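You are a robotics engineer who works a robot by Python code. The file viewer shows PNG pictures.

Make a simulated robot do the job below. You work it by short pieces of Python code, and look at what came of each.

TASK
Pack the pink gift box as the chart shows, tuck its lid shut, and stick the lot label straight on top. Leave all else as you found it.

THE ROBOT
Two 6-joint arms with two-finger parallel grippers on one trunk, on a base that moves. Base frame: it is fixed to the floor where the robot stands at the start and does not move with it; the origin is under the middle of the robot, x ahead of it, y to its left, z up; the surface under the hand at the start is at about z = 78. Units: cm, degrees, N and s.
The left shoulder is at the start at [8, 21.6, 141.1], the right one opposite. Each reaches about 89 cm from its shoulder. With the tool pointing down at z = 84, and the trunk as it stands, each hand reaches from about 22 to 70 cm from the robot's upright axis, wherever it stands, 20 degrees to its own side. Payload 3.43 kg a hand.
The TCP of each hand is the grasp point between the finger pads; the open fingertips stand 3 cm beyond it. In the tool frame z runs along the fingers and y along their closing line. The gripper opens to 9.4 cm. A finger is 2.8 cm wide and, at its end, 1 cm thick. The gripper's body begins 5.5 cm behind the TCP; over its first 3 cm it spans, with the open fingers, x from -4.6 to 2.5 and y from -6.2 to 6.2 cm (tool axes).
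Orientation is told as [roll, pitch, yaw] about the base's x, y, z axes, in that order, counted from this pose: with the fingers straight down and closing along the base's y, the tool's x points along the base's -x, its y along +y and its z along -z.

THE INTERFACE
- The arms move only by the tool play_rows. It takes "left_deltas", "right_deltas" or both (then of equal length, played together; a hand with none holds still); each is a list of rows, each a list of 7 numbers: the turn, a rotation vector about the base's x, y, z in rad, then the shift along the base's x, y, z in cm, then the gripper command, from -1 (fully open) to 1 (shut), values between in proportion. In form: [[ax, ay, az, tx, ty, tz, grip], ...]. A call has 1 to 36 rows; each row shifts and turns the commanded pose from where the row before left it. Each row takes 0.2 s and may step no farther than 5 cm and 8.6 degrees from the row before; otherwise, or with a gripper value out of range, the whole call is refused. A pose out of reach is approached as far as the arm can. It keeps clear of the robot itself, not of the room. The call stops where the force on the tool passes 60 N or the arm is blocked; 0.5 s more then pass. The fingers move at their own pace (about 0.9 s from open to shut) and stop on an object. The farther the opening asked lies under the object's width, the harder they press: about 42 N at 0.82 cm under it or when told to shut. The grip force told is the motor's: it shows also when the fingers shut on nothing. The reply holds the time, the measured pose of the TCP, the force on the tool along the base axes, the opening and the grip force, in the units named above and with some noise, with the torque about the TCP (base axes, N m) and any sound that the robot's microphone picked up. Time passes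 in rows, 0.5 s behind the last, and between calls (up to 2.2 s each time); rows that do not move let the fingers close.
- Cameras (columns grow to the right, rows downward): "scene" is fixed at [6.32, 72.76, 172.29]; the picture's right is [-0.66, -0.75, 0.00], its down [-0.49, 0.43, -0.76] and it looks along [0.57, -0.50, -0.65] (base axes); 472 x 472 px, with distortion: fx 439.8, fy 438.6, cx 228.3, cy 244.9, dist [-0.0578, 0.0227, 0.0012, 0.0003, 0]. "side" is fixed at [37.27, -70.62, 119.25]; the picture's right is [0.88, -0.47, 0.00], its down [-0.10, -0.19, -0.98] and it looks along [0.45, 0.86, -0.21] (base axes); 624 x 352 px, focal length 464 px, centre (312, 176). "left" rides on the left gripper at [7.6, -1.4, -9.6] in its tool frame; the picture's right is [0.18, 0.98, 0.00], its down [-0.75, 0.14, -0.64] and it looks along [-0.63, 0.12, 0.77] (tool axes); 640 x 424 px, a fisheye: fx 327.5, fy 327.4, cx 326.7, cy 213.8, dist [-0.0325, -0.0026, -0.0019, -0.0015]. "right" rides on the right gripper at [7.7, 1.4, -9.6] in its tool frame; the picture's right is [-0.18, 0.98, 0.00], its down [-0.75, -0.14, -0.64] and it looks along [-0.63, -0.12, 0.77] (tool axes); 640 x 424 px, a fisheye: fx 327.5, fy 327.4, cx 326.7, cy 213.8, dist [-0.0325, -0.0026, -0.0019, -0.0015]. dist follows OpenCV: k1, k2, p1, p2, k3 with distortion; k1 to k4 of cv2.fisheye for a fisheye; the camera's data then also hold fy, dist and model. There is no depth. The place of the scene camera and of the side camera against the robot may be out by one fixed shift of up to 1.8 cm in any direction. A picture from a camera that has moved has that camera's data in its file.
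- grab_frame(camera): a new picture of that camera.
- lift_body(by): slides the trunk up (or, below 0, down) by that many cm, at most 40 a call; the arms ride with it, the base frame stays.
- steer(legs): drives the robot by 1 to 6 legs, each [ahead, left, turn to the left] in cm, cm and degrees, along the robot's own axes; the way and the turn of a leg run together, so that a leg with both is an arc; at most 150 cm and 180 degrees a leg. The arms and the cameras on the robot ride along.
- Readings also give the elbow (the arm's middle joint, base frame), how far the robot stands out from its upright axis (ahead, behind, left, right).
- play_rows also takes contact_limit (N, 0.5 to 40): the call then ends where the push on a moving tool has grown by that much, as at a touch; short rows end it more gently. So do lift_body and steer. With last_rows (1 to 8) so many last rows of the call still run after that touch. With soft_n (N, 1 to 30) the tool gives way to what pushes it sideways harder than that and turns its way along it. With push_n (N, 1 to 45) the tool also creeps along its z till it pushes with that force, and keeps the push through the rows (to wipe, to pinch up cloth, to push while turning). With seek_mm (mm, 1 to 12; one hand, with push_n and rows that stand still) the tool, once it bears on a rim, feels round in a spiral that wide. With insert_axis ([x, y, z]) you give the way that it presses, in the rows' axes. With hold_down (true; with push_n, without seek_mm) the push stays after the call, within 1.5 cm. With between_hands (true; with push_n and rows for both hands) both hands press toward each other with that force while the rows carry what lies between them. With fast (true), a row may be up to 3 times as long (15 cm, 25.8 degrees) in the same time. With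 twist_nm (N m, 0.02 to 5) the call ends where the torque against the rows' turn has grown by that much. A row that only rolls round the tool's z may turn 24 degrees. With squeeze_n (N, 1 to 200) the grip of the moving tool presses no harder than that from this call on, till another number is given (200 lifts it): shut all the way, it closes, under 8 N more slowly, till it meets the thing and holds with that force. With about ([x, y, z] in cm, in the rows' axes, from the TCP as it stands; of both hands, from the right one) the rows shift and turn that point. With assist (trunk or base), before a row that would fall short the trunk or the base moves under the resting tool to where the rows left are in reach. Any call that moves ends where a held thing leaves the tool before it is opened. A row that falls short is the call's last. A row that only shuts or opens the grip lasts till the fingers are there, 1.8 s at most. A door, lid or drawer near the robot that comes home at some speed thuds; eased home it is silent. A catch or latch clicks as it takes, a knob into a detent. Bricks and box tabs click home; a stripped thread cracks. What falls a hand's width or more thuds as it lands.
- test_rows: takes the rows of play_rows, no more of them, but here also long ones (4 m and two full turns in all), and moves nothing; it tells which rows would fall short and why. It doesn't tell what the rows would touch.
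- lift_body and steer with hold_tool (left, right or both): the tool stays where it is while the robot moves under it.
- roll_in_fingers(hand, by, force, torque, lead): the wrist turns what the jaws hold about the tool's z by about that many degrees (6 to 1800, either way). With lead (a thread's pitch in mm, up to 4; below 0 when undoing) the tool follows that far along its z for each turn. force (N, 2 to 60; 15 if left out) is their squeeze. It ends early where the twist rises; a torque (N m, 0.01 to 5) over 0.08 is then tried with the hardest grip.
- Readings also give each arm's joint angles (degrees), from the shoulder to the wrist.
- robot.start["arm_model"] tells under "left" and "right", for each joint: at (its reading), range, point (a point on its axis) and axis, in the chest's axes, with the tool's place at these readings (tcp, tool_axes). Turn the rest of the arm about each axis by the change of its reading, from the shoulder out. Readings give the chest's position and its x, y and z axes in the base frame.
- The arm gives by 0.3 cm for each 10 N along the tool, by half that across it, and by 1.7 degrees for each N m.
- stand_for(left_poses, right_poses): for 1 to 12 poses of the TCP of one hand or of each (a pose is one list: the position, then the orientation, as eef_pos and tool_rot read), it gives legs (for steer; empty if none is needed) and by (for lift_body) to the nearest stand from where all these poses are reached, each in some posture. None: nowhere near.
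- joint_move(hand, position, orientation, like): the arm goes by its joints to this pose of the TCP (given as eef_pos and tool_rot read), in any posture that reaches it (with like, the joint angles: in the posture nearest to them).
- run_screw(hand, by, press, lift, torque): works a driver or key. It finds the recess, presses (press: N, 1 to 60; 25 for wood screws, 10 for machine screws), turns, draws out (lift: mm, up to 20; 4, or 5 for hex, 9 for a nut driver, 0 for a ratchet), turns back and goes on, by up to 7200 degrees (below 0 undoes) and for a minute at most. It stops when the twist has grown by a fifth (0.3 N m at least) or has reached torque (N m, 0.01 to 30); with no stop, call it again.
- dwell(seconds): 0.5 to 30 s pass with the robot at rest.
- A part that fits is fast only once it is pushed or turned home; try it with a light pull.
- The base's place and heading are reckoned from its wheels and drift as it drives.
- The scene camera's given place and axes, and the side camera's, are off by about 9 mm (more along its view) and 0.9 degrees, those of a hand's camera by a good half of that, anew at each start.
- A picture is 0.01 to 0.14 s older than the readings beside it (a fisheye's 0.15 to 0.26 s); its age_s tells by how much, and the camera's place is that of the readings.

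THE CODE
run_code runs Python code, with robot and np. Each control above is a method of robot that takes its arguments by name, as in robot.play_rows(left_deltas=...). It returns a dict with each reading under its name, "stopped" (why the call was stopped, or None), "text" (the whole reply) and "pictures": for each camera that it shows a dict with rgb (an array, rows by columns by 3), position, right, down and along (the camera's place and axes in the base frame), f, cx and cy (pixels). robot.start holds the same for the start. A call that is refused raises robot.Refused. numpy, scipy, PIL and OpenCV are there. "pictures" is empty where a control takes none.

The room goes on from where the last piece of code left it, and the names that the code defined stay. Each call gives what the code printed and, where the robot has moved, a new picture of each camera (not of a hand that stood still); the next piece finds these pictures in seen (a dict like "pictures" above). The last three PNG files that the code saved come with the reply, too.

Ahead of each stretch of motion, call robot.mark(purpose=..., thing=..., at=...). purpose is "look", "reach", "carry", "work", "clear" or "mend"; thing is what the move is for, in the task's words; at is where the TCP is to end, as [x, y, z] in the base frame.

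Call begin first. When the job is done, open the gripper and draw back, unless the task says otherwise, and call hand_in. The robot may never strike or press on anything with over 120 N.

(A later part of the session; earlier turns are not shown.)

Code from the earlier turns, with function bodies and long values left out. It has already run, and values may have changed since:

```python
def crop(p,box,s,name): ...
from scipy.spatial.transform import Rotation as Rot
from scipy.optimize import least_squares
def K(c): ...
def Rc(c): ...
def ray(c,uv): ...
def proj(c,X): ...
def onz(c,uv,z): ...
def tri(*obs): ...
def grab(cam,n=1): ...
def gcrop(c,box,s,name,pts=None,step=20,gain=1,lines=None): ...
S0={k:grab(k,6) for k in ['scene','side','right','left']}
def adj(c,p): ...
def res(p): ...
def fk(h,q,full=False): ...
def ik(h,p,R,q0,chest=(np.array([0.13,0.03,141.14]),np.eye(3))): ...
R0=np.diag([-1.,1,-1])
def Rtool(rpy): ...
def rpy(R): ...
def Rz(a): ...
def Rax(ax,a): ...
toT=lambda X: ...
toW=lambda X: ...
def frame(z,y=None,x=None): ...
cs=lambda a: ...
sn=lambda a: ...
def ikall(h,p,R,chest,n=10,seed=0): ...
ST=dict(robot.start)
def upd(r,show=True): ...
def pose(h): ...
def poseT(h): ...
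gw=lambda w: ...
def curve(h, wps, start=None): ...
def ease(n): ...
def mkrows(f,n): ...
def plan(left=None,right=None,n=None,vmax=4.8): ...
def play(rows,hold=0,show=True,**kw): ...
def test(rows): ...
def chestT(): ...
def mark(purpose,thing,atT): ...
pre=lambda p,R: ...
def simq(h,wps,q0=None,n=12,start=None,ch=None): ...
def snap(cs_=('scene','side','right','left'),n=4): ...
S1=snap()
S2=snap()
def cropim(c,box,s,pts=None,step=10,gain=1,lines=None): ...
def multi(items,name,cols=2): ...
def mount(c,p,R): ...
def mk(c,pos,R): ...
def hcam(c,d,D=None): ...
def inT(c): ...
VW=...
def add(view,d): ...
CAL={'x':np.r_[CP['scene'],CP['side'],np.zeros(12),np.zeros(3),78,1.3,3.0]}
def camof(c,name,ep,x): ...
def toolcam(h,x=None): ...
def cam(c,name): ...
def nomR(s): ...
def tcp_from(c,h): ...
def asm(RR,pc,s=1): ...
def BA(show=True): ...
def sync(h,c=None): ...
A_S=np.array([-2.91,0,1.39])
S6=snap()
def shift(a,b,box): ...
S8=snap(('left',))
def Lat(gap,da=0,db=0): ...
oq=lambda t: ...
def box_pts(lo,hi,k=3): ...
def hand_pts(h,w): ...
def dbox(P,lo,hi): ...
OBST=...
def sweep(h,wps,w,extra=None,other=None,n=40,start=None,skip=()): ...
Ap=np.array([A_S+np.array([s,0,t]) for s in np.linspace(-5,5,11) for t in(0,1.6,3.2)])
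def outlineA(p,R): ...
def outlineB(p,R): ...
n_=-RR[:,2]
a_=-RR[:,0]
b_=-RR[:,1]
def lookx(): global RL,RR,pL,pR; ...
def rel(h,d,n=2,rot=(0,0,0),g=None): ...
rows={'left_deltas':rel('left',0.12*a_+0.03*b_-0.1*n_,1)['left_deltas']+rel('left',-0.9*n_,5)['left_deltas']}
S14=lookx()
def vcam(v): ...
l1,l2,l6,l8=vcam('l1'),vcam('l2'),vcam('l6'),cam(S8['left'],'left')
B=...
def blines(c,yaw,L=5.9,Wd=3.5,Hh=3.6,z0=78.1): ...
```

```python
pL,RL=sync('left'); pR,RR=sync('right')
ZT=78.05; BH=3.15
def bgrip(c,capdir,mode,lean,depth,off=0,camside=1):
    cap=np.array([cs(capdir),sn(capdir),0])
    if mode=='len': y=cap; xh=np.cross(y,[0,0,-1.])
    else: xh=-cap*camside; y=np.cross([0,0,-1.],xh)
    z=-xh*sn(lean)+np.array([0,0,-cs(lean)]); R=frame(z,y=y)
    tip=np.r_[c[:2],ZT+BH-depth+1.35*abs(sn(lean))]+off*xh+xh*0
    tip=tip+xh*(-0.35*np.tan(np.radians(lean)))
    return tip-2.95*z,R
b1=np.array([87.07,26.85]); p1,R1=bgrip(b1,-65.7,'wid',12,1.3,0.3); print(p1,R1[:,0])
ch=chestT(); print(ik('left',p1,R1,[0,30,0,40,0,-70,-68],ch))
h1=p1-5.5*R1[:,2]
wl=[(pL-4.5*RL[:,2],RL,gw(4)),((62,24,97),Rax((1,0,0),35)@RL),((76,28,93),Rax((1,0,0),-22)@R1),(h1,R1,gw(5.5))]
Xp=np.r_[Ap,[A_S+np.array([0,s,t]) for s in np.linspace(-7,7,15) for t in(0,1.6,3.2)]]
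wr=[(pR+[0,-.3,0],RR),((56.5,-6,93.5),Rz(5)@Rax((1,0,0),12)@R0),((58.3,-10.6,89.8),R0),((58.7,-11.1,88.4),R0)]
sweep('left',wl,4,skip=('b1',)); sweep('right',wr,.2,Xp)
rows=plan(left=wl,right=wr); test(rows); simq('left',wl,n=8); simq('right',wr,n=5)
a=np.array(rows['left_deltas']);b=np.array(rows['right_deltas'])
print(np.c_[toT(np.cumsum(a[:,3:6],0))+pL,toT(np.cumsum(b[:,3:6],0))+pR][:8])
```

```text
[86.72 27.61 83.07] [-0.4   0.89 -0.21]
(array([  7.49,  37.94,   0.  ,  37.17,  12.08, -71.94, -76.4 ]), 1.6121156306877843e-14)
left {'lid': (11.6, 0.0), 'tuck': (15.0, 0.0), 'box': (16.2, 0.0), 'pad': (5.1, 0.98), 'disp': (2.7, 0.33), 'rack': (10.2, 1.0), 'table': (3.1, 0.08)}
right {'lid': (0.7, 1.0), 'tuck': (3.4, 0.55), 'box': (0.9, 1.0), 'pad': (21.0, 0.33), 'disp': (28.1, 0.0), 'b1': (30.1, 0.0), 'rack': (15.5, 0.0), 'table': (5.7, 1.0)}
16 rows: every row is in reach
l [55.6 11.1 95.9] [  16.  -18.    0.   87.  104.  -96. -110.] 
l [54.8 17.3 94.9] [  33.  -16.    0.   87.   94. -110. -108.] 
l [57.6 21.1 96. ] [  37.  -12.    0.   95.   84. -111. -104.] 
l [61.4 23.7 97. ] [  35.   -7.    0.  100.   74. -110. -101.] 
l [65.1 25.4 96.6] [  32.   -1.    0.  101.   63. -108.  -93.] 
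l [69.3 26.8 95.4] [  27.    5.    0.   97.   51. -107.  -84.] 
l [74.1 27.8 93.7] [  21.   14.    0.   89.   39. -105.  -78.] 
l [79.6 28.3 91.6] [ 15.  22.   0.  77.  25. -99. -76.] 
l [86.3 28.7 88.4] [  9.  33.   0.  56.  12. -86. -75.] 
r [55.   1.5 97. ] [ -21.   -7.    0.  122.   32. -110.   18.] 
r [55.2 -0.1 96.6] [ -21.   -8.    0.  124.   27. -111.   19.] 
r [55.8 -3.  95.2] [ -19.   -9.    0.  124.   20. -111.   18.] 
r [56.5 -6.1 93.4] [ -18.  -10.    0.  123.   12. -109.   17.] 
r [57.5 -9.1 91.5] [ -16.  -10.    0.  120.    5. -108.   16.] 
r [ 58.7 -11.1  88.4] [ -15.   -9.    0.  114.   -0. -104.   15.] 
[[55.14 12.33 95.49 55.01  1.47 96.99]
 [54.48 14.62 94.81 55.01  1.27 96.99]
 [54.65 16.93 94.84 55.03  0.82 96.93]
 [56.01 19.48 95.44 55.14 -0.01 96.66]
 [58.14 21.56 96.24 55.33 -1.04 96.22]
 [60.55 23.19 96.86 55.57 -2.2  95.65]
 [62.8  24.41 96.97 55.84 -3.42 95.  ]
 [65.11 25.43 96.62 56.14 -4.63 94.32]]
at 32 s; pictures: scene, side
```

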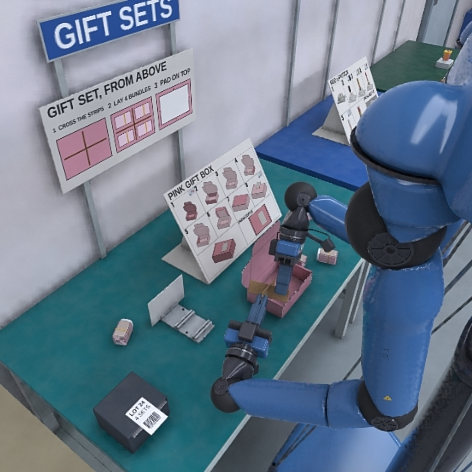

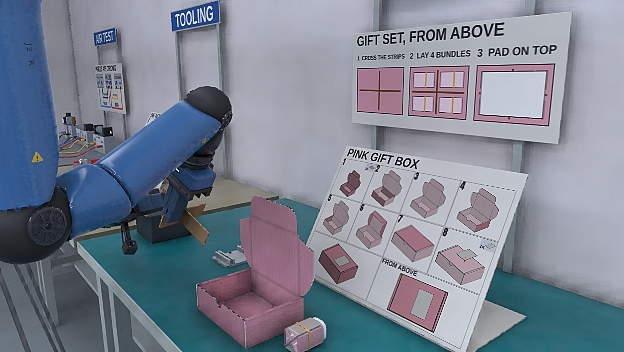

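```python
mark('clear','long strip',pL-4.5*RL[:,2])
r=play({'left_deltas':[[0,0,0,0,0,0,gw(2.5)]]},show=False)
wl=[(pL-4*RL[:,2]+[0,0,.5],Rax((1,0,0),3)@RL,gw(4)),((61,23,98),Rax((1,0,0),42)@RL),((76,28,93.5),Rax((1,0,0),-20)@R1),(h1,R1,gw(5.5))]
sweep('left',wl,4,skip=('b1',))
rows=plan(left=wl,right=wr,n=19); t=robot.test_rows(**rows); print(t['text'])
if 'short' not in t['text']:
    mark('carry','crossed strips',(58.7,-11.1,88.4))
    r=play(rows,hold=1)
    S15=snap(); pL,RL=sync('left',S15['left']); pR,RR=sync('right',S15['right']); print(pL,pR)
    def outlineX(p,R): return [outlineA(p,R),[p+R@(A_S+np.array([0,s,t])) for s,t in[(-7.05,0),(7.05,0),(7.05,3.25),(-7.05,3.25),(-7.05,0)]]]
    BX=dict(u0=56.38,u1=67.7,v0=-19.43,v1=-2.74,z=82.9)
    def boxl(B): return [[(B['u0'],B['v0'],B['z']),(B['u1'],B['v0'],B['z']),(B['u1'],B['v1'],B['z']),(B['u0'],B['v1'],B['z']),(B['u0'],B['v0'],B['z'])]]
    gcrop(cam(S15['right'],'right'),(140,60,540,320),3.3,'a.png',lines=outlineX(pR,RR)+boxl(BX))
    gcrop(cam(S15['left'],'left'),(260,40,440,240),5,'b.png',lines=blines(b1,-65.7,5.9,3.3,BH,ZT),step=10)
    gcrop(cam(S15['side'],'side'),(180,220,320,352),7,'c.png',step=10)
```

```text
left {'lid': (11.6, 0.0), 'tuck': (15.0, 0.0), 'box': (16.2, 0.0), 'pad': (5.1, 0.95), 'disp': (4.9, 0.33), 'rack': (10.2, 1.0), 'table': (4.0, 0.05)}
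left hand would fall short: row 4, 5 (row 4: the arm would meet the robot's body; short by 0.7 cm and 2.0 degrees; another posture of the arm reaches the last pose; with assist the robot looks for a place from which the rows are in reach)
at 33 s; pictures: scene, left, side
```

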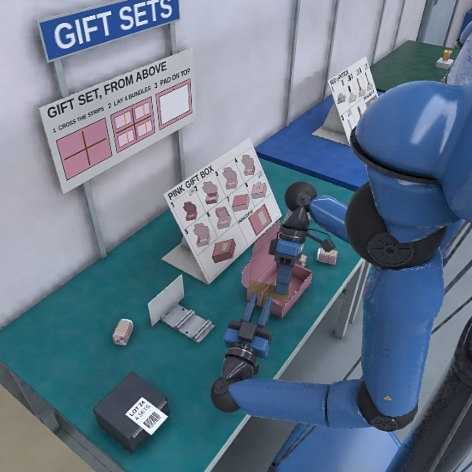

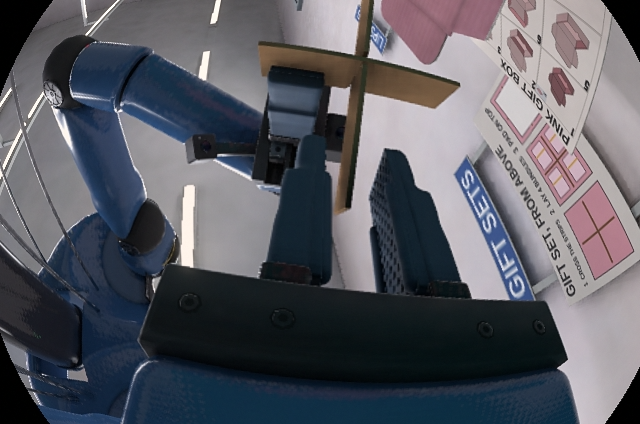

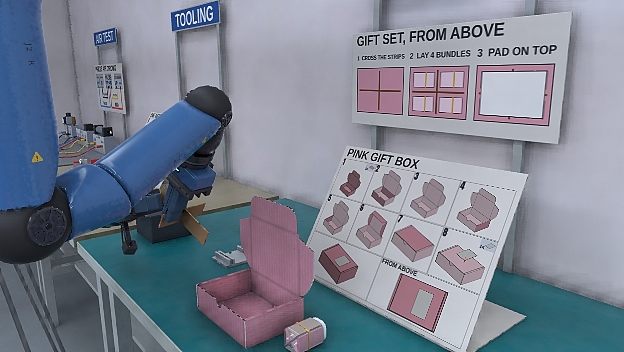

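```python
pL,RL=sync('left'); pR,RR=sync('right')
wl=[(pL-3.6*RL[:,2]+[.3,0,.3],Rz(6)@RL,gw(4)),((62,22.5,97),Rz(14)@Rax((1,0,0),42)@RL),((76,28,93),Rax((1,0,0),-20)@R1),(h1,R1,gw(5.5))]
sweep('left',wl,4,skip=('b1',))
rows=plan(left=wl,right=wr,n=19); t=robot.test_rows(**rows); print(t['text'])
def outlineX(p,R): return [outlineA(p,R),[p+R@(A_S+np.array([0,s,t])) for s,t in[(-7.05,0),(7.05,0),(7.05,3.25),(-7.05,3.25),(-7.05,0)]]]
BX=dict(u0=56.38,u1=67.7,v0=-19.43,v1=-2.74,z=82.9)
def boxl(B): return [[(B['u0'],B['v0'],B['z']),(B['u1'],B['v0'],B['z']),(B['u1'],B['v1'],B['z']),(B['u0'],B['v1'],B['z']),(B['u0'],B['v0'],B['z'])]]
if 'short' not in t['text']:
    mark('carry','crossed strips',(58.7,-11.1,88.4))
    r=play(rows,hold=1)
    S15=snap(); pL,RL=sync('left',S15['left']); pR,RR=sync('right',S15['right']); print(pL,pR)
    gcrop(cam(S15['right'],'right'),(140,60,540,320),3.3,'a.png',lines=outlineX(pR,RR)+boxl(BX))
    gcrop(cam(S15['left'],'left'),(260,40,440,240),5,'b.png',lines=blines(b1,-65.7,5.9,3.3,BH,ZT),step=10)
    gcrop(cam(S15['side'],'side'),(180,220,320,352),7,'c.png',step=10)
```

```text
left {'lid': (11.7, 0.0), 'tuck': (15.0, 0.0), 'box': (16.2, 0.0), 'pad': (5.1, 0.98), 'disp': (6.0, 0.38), 'rack': (10.2, 1.0), 'table': (3.7, 0.05)}
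left hand would fall short: row 3, 4, 5, 6, 7, 8, 9 (row 3: the arm would meet the robot's body; short by 0.9 cm and 2.0 degrees; another posture of the arm reaches the last pose; with assist the robot looks for a place from which the rows are in reach)
at 33 s; pictures: scene, side
```

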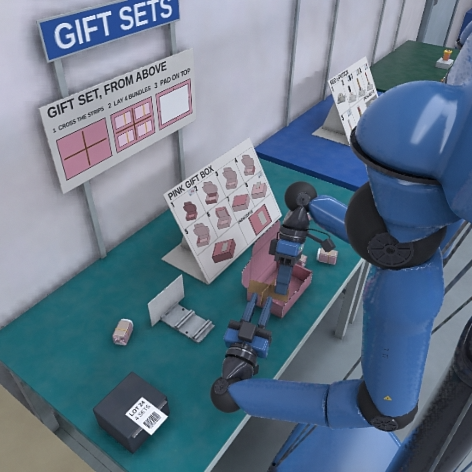

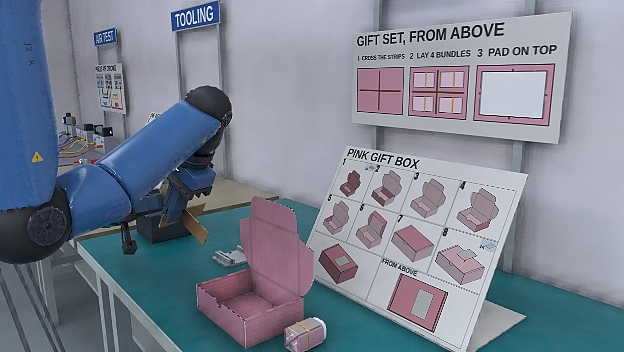

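```python
wl=[(pL-3.8*RL[:,2]+[.4,0,0],Rz(-2)@RL,gw(4)),((63,23,97),Rz(-2)@Rax((1,0,0),38)@RL),((76,28,93.3),Rax((1,0,0),-21)@R1),(h1,R1,gw(5.5))]
sweep('left',wl,4,skip=('b1',))
rows=plan(left=wl,right=wr,n=19); t=robot.test_rows(**rows); print(t['text'])
if 'short' not in t['text']:
    mark('carry','crossed strips',(58.7,-11.1,88.4))
    r=play(rows,hold=1)
    S15=snap(); pL,RL=sync('left',S15['left']); pR,RR=sync('right',S15['right']); print(pL,pR)
    gcrop(cam(S15['right'],'right'),(140,60,540,320),3.3,'a.png',lines=outlineX(pR,RR)+boxl(BX))
    gcrop(cam(S15['left'],'left'),(260,40,440,240),5,'b.png',lines=blines(b1,-65.7,5.9,3.3,BH,ZT),step=10)
    gcrop(cam(S15['side'],'side'),(180,220,320,352),7,'c.png',step=10)
```

```text
left {'lid': (11.7, 0.0), 'tuck': (15.0, 0.0), 'box': (16.2, 0.0), 'pad': (5.1, 0.95), 'disp': (3.1, 0.33), 'rack': (10.2, 1.0), 'table': (3.3, 0.05)}
every row is in reach
t 37.5 stopped: None
  left T [86.33 28.82 88.27] rpyT [  0.1 -12.3 -65.8] w 5.4 gf 0.0 F_T [ 0.84  0.65 -0.3 ] q [  9  34   0  55  12 -85 -75]
  right T [ 58.81 -11.09  88.37] rpyT [0.1 0.1 0.2] w 0.12 gf 41.5 F_T [-0.25  0.26  0.  ] q [ -15   -9    0  113    0 -104   14]
  TEXT: left joints allow a turn about the tool's z of: [90.0, -240.0] | right joints allow a turn about the tool's z of: [150.0, -180.0]
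[86.19 28.64 88.43] [ 58.8  -10.99  88.36]
at 37 s; pictures: scene, right, left, side, a.png, b.png, c.png
```

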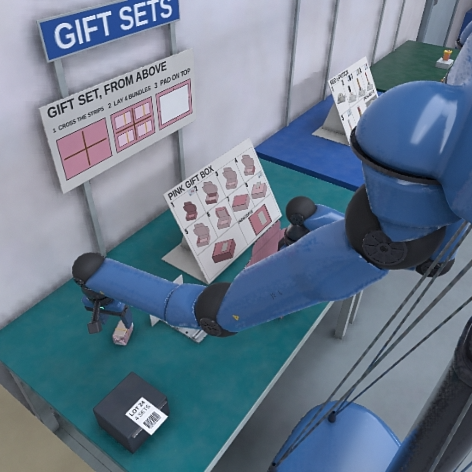

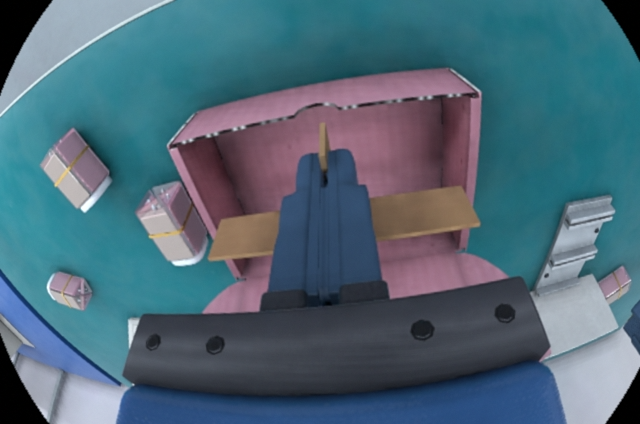

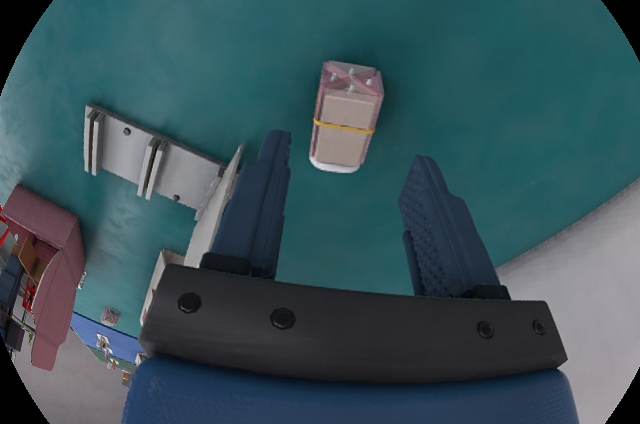

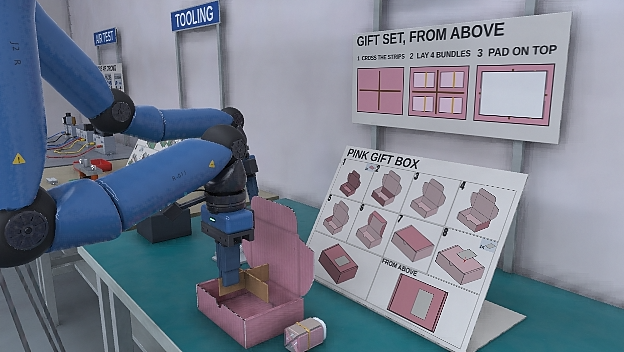

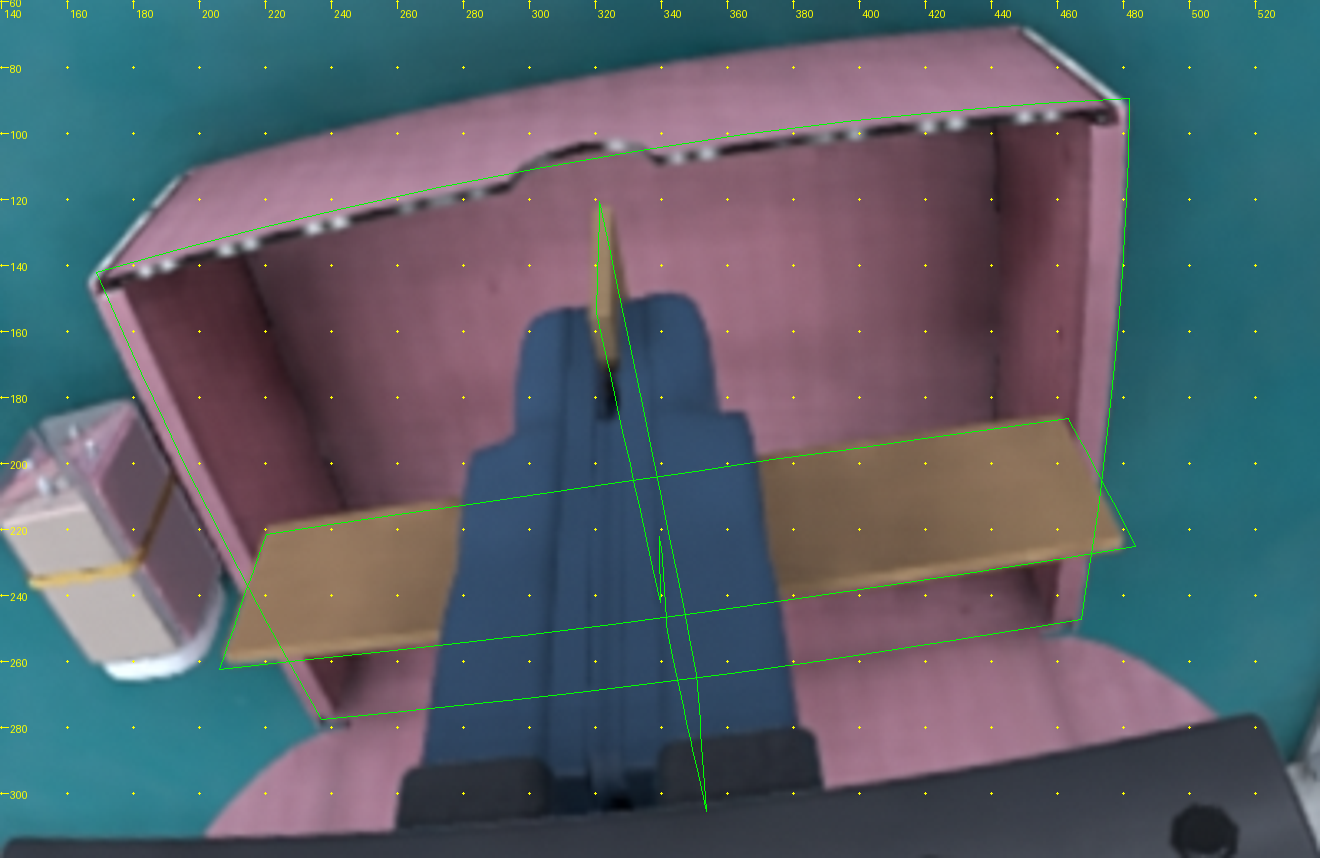

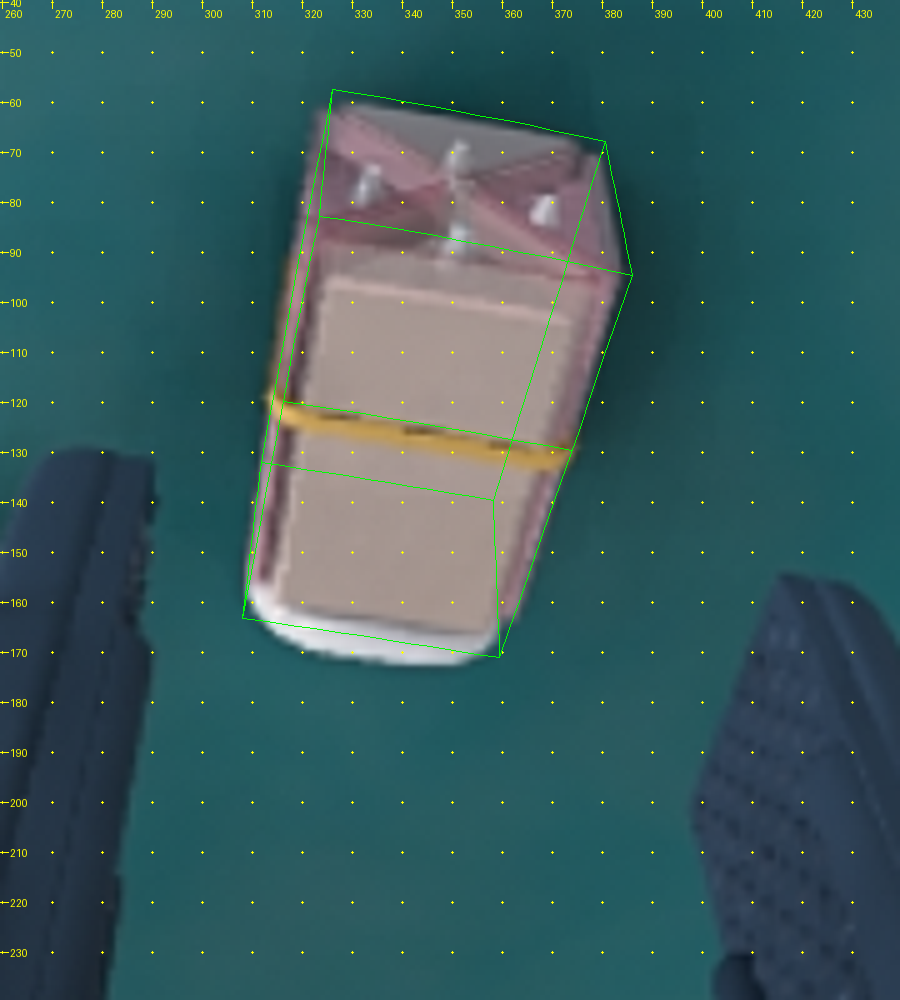

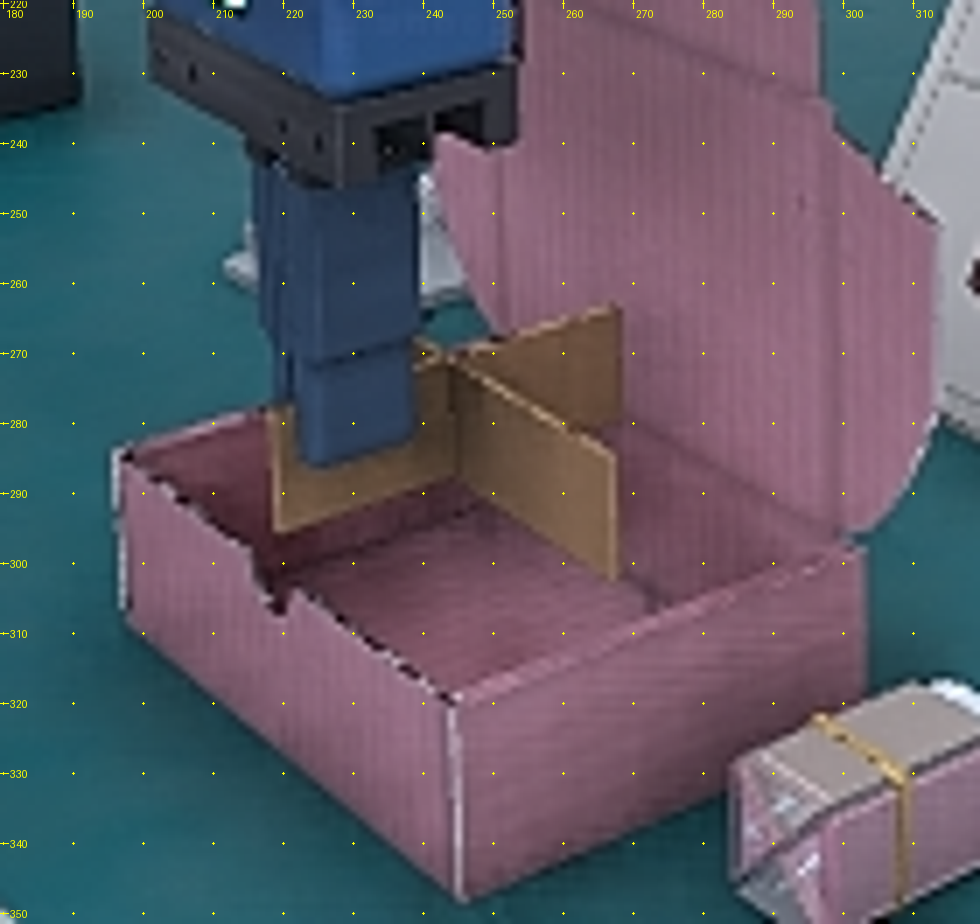

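```python
mark('carry','crossed strips',(59.25,-11.15,82.9))
r=play(plan(right=[((59.2,-11.15,87.6),R0),((59.22,-11.15,82.6),R0)],n=10),contact_limit=3)
S16=snap(('right','side')); pR,RR=sync('right',S16['right']); print(pR)
gcrop(cam(S16['right'],'right'),(100,80,580,340),2.8,'a.png',lines=outlineX(pR,RR)+boxl(BX))
```

```text
t 40.9 stopped: stopped in row 10 (right hand): the force on the tool changed by as much as was asked; the commanded pose now lies on the row's line, as far along as the tool got
  left T [86.34 28.82 88.27] rpyT [  0.2 -12.3 -65.8] w 5.4 gf 0.1 F_T [ 0.43 -0.39 -0.8 ] q [  9  34   0  55  12 -85 -75]
  right T [ 59.18 -11.26  82.97] rpyT [0.1 0.  0.2] w 0.12 gf 42.2 F_T [ 0.04 -0.82  1.4 ] q [-14  -9   0 103   0 -94  14]
  TEXT: right joints allow a turn about the tool's z of: [150.0, -180.0] | stopped in row 10 (right hand): the force on the tool changed by as much as was asked; the commanded pose now lies on the row's line, as far along as the tool got
[ 59.08 -11.28  82.93]
at 41 s; pictures: scene, right, side, a.png
```

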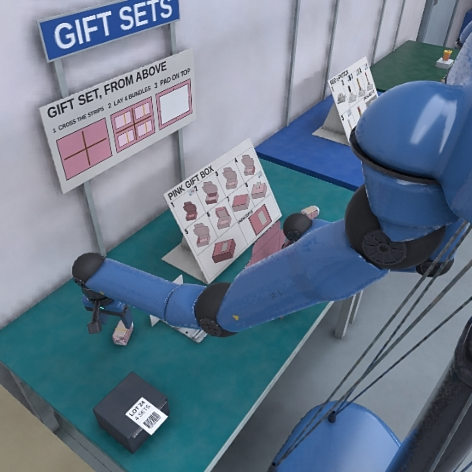

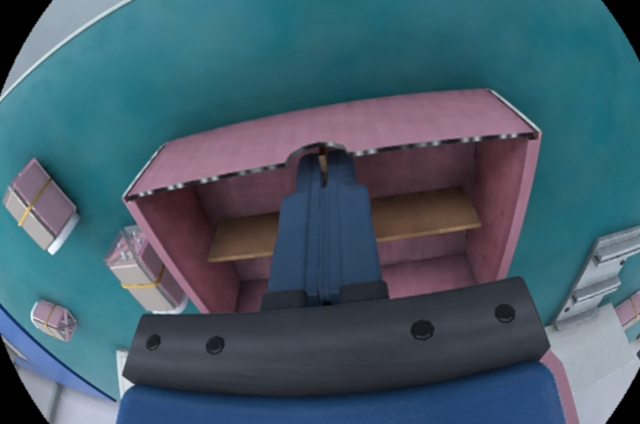

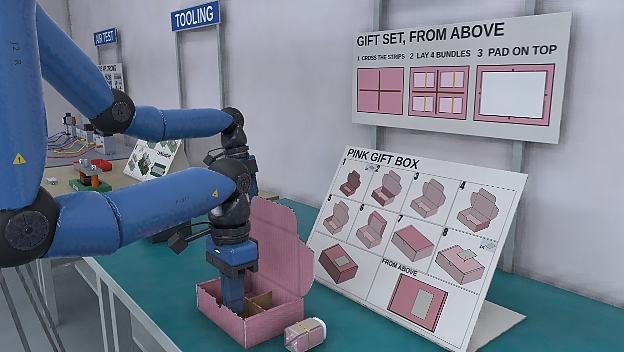

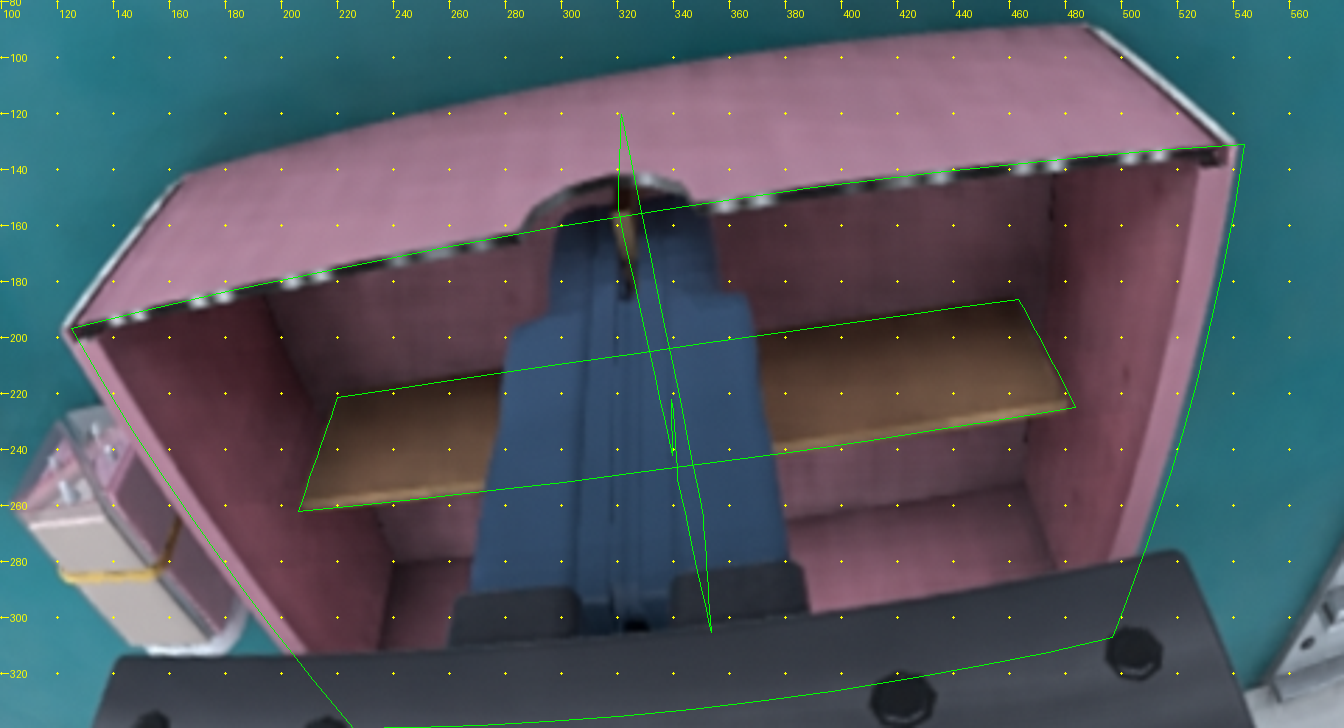

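```python
r15,r16=cam(S15['right'],'right'),cam(S16['right'],'right'); r0=vcam('right'); r6=vcam('r6'); sdT=vcam('side'); scT=cam(S15['scene'],'scene')
multi([(r15,(130,175,220,275),6),(r15,(35,120,125,220),6),(r15,(40,260,100,320),9),(r16,(95,215,195,320),5.5),(r16,(0,150,90,260),5.5),(r16,(22,290,82,350),9)],'a.png',3)
```

```text
at 41 s; pictures: a.png
```

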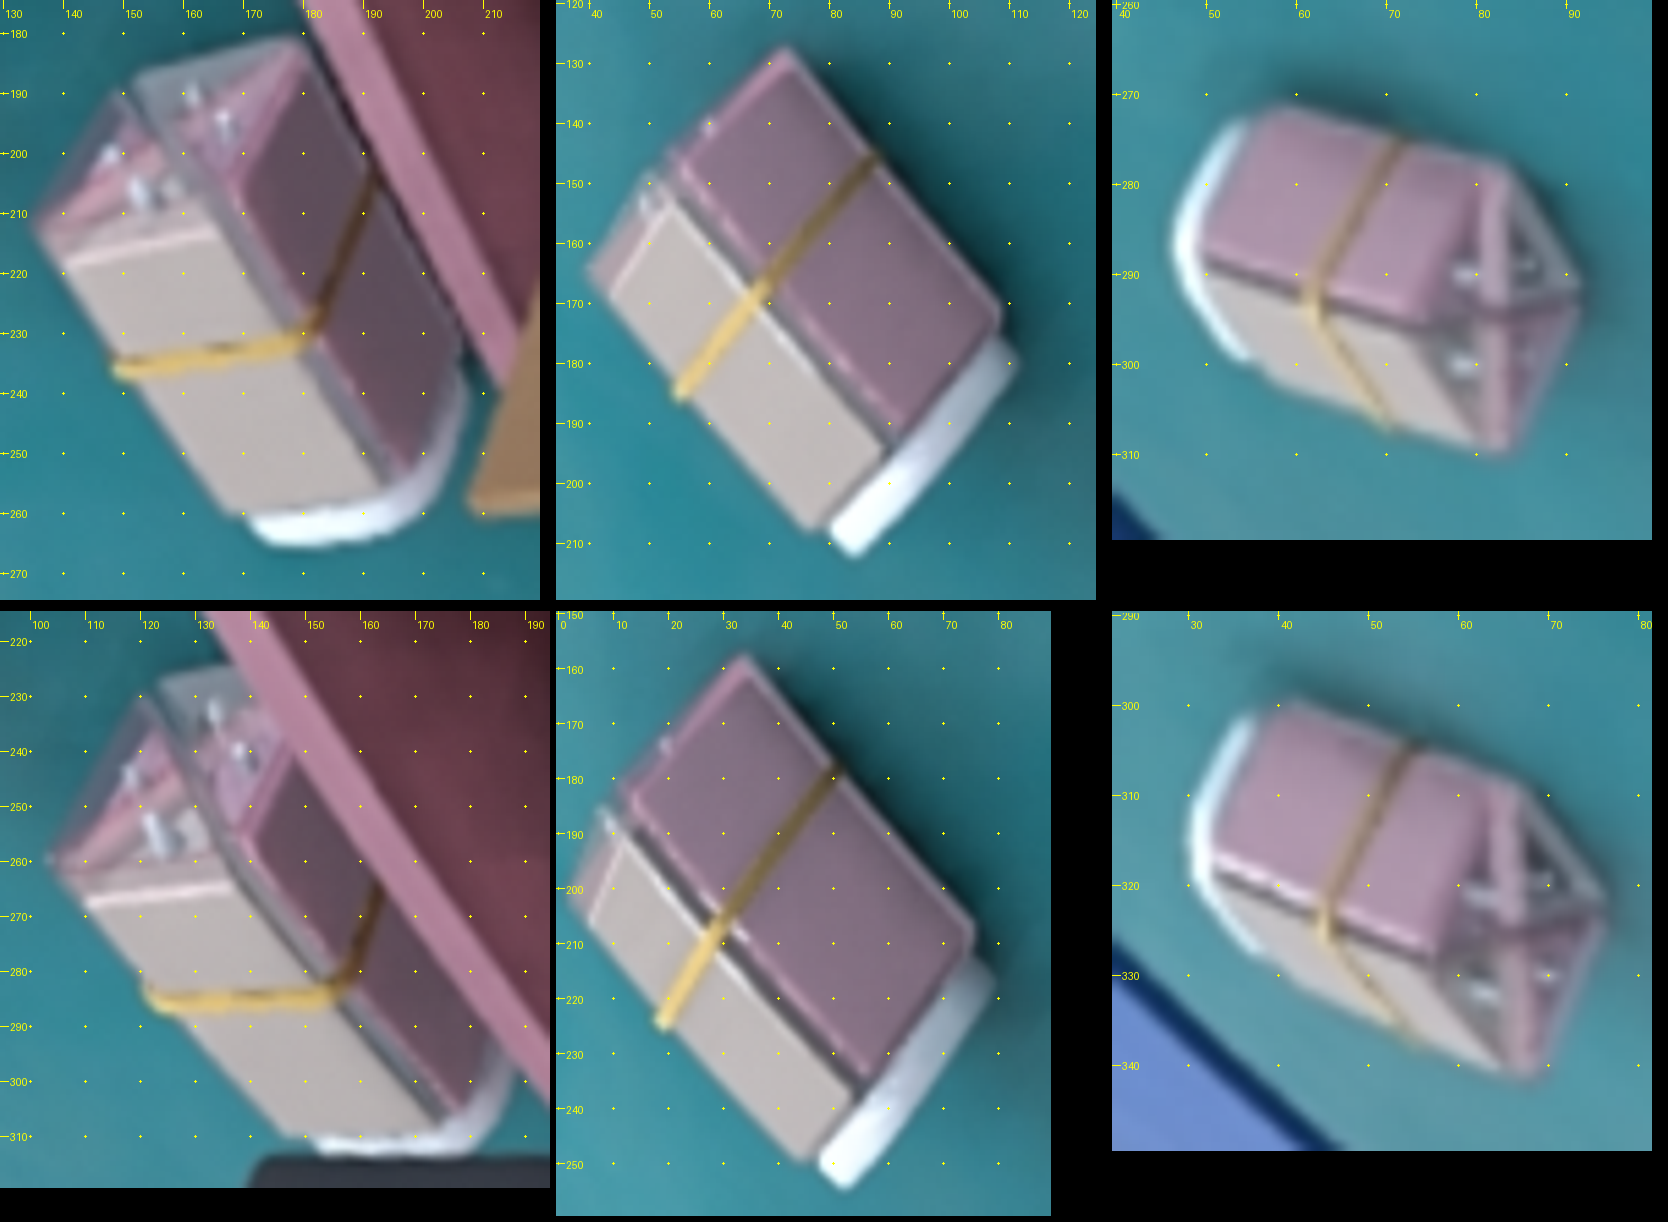

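```python
BM={'bt+':(-.55,1.62,3.07),'bt-':(-.55,-1.62,3.07),'bb+':(-.55,1.62,0),'bb-':(-.55,-1.62,0),'eb+':(-2.9,1.6,0),'eb-':(-2.9,-1.6,0),'et+':(-2.9,1.6,3.0),'et-':(-2.9,-1.6,3.0),'cb+':(2.25,1.6,0),'cb-':(2.25,-1.6,0)}
def fitb(obs,x0,z0=ZT):
    def f(x): return np.concatenate([proj(c,np.r_[x[:2],z0]+Rz(x[2])@BM[k])-uv for c,d in obs for k,uv in d.items()])
    s=least_squares(f,x0,loss='soft_l1'); return s.x,np.abs(s.fun).mean()
B2=fitb([(r15,{'bt+':(181,231),'bt-':(149,236.5),'bb+':(192.5,203),'eb+':(179.5,180.3),'et-':(135,212),'cb+':(206.5,233)}),(r16,{'bt+':(157,283.5),'bt-':(121.5,285),'et-':(103,260.5)})],[64.7,-24.4,0])
B3=fitb([(r15,{'bt+':(68,169),'bt-':(55,185.3),'bb+':(88,145.3),'eb+':(72.7,127),'et-':(39.3,164.5),'cb+':(109,171.5)}),(r16,{'bt+':(29,208),'bt-':(19,224.5),'bb+':(51,177.5),'eb+':(33.7,157.3),'cb+':(76,208)})],[57,-31.5,18])
B4=fitb([(r15,{'bt-':(61.7,293),'bt+':(70.5,307.3),'bb-':(72,275),'eb-':(83.5,277.5),'et+':(83.5,310.3),'eb+':(92,292),'cb-':(58,271)}),(r16,{'bt-':(45,324),'bt+':(55.5,337.5),'bb-':(55.3,304),'eb-':(67,308.3),'et+':(68,341.5),'eb+':(76.3,323),'cb-':(41.5,299)})],[70,-46,-110])
l15=cam(S15['left'],'left')
B1=fitb([(l15,{'bt-':(313.7,120.5),'bt+':(374,131),'eb-':(323,61),'eb+':(379.5,70)})],[87,27,-65])
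print(B1,B2,B3,B4)
bl=lambda B:blines(B[0],B[0][2],5.9,3.3,BH,ZT)
multi([(r15,(30,110,230,330),3.5,dict(lines=bl(B2)+bl(B3)+bl(B4),step=0)),(sdT,(275,305,335,352),10,dict(lines=bl(B2))),(cam(S1['scene'],'scene'),(290,195,330,230),14,dict(lines=bl(B4)))],'a.png')
```

```text
(array([ 87.11,  26.67, -64.82]), np.float64(1.1742745528772058)) (array([ 64.46, -24.68,   1.07]), np.float64(1.009301121033496)) (array([ 57.25, -31.9 ,  18.24]), np.float64(0.7569698445032212)) (array([  72.07,  -48.19, -109.81]), np.float64(0.7935196433585031))
at 41 s; pictures: a.png
```

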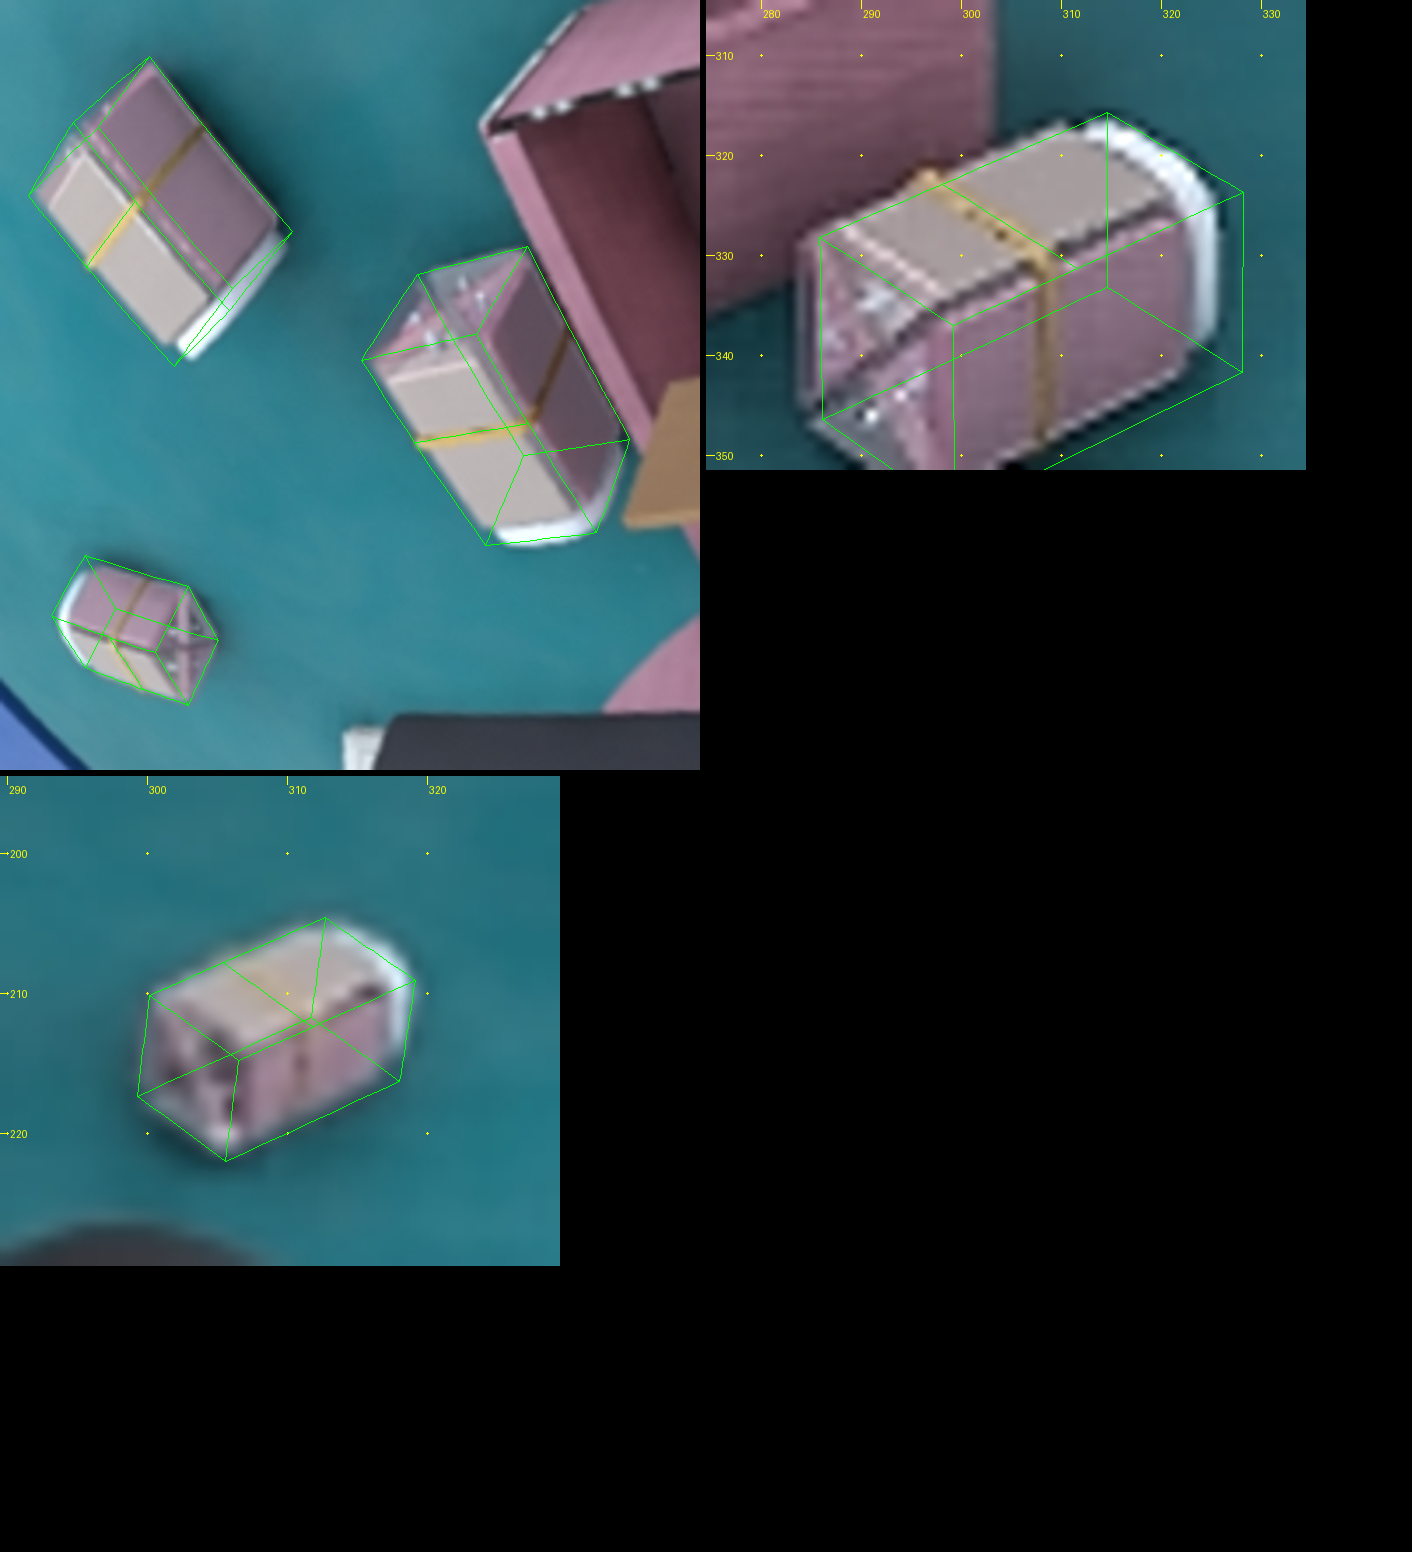

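```python
OBST.pop('b1',None)
p1,R1=bgrip(B1[0],B1[0][2],'wid',11,1.2,0.2); p2,R2=bgrip([64.4,-24.6],1.0,'wid',12,1.2,0.3)
sync('left'); pR,RR=sync('right')
mark('clear','crossed strips',pR+[0,0,5])
r=play({'right_deltas':[[0,0,0,0,0,0,gw(1.3)]]},show=False)
wr=[(pR+[0,0,4.2],R0,gw(1.5)),((60,-17,88.3),Rot.from_matrix([R0,R2]).mean().as_matrix(),gw(4)),(p2-4.3*R2[:,2],R2,gw(5.2)),(p2,R2)]
wl=[(p1-2.5*R1[:,2],R1),(p1,R1,gw(5.0))]
sweep('right',wr,4,skip=('box',)); sweep('right',wr[2:],5.2,start=(wr[2][0],R2))
rows=plan(left=wl,right=wr,n=13); t=robot.test_rows(**rows); print(t['text'])
if 'short' not in t['text']:
    mark('reach','bundles',p2)
    r=play(rows,hold=1)
    S17=snap(); pL,RL=sync('left',S17['left']); pR,RR=sync('right',S17['right']); print(pL-p1,pR-p2)
    multi([(cam(S17['right'],'right'),(230,70,440,290),3.3,dict(lines=bl(B2))),(cam(S17['left'],'left'),(240,60,450,280),3.3,dict(lines=bl(B1)))],'a.png')
    gcrop(cam(S17['side'],'side'),(190,250,340,352),7,'b.png',step=10)
```

```text
right {'lid': (0.5, 1.0), 'tuck': (2.7, 0.6), 'pad': (24.7, 0.0), 'disp': (42.1, 0.0), 'rack': (19.6, 0.0), 'table': (1.8, 0.0)}
right {'lid': (0.5, 1.0), 'tuck': (3.5, 1.0), 'box': (0.8, 1.0), 'pad': (31.8, 1.0), 'disp': (55.4, 0.95), 'rack': (30.7, 1.0), 'table': (1.9, 1.0)}
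every row is in reach
t 45.0 stopped: None
  left T [86.93 27.23 83.25] rpyT [ -0.1 -11.  -65.1] w 5.0 gf 0.0 F_T [ 0.9  -0.59 -0.3 ] q [  7  38   0  37  11 -72 -75]
  right T [ 63.55 -24.43  83.33] rpyT [ -0.3 -12.4   0.8] w 5.21 gf 0.1 F_T [0.82 0.55 0.2 ] q [ 11 -10   0 104   2 -82 -12]
  TEXT: left joints allow a turn about the tool's z of: [90.0, -240.0] | right joints allow a turn about the tool's z of: [180.0, -160.0]
[ 0.09 -0.17  0.14] [-0.1   0.12  0.06]
at 45 s; pictures: scene, right, left, side, a.png, b.png
```

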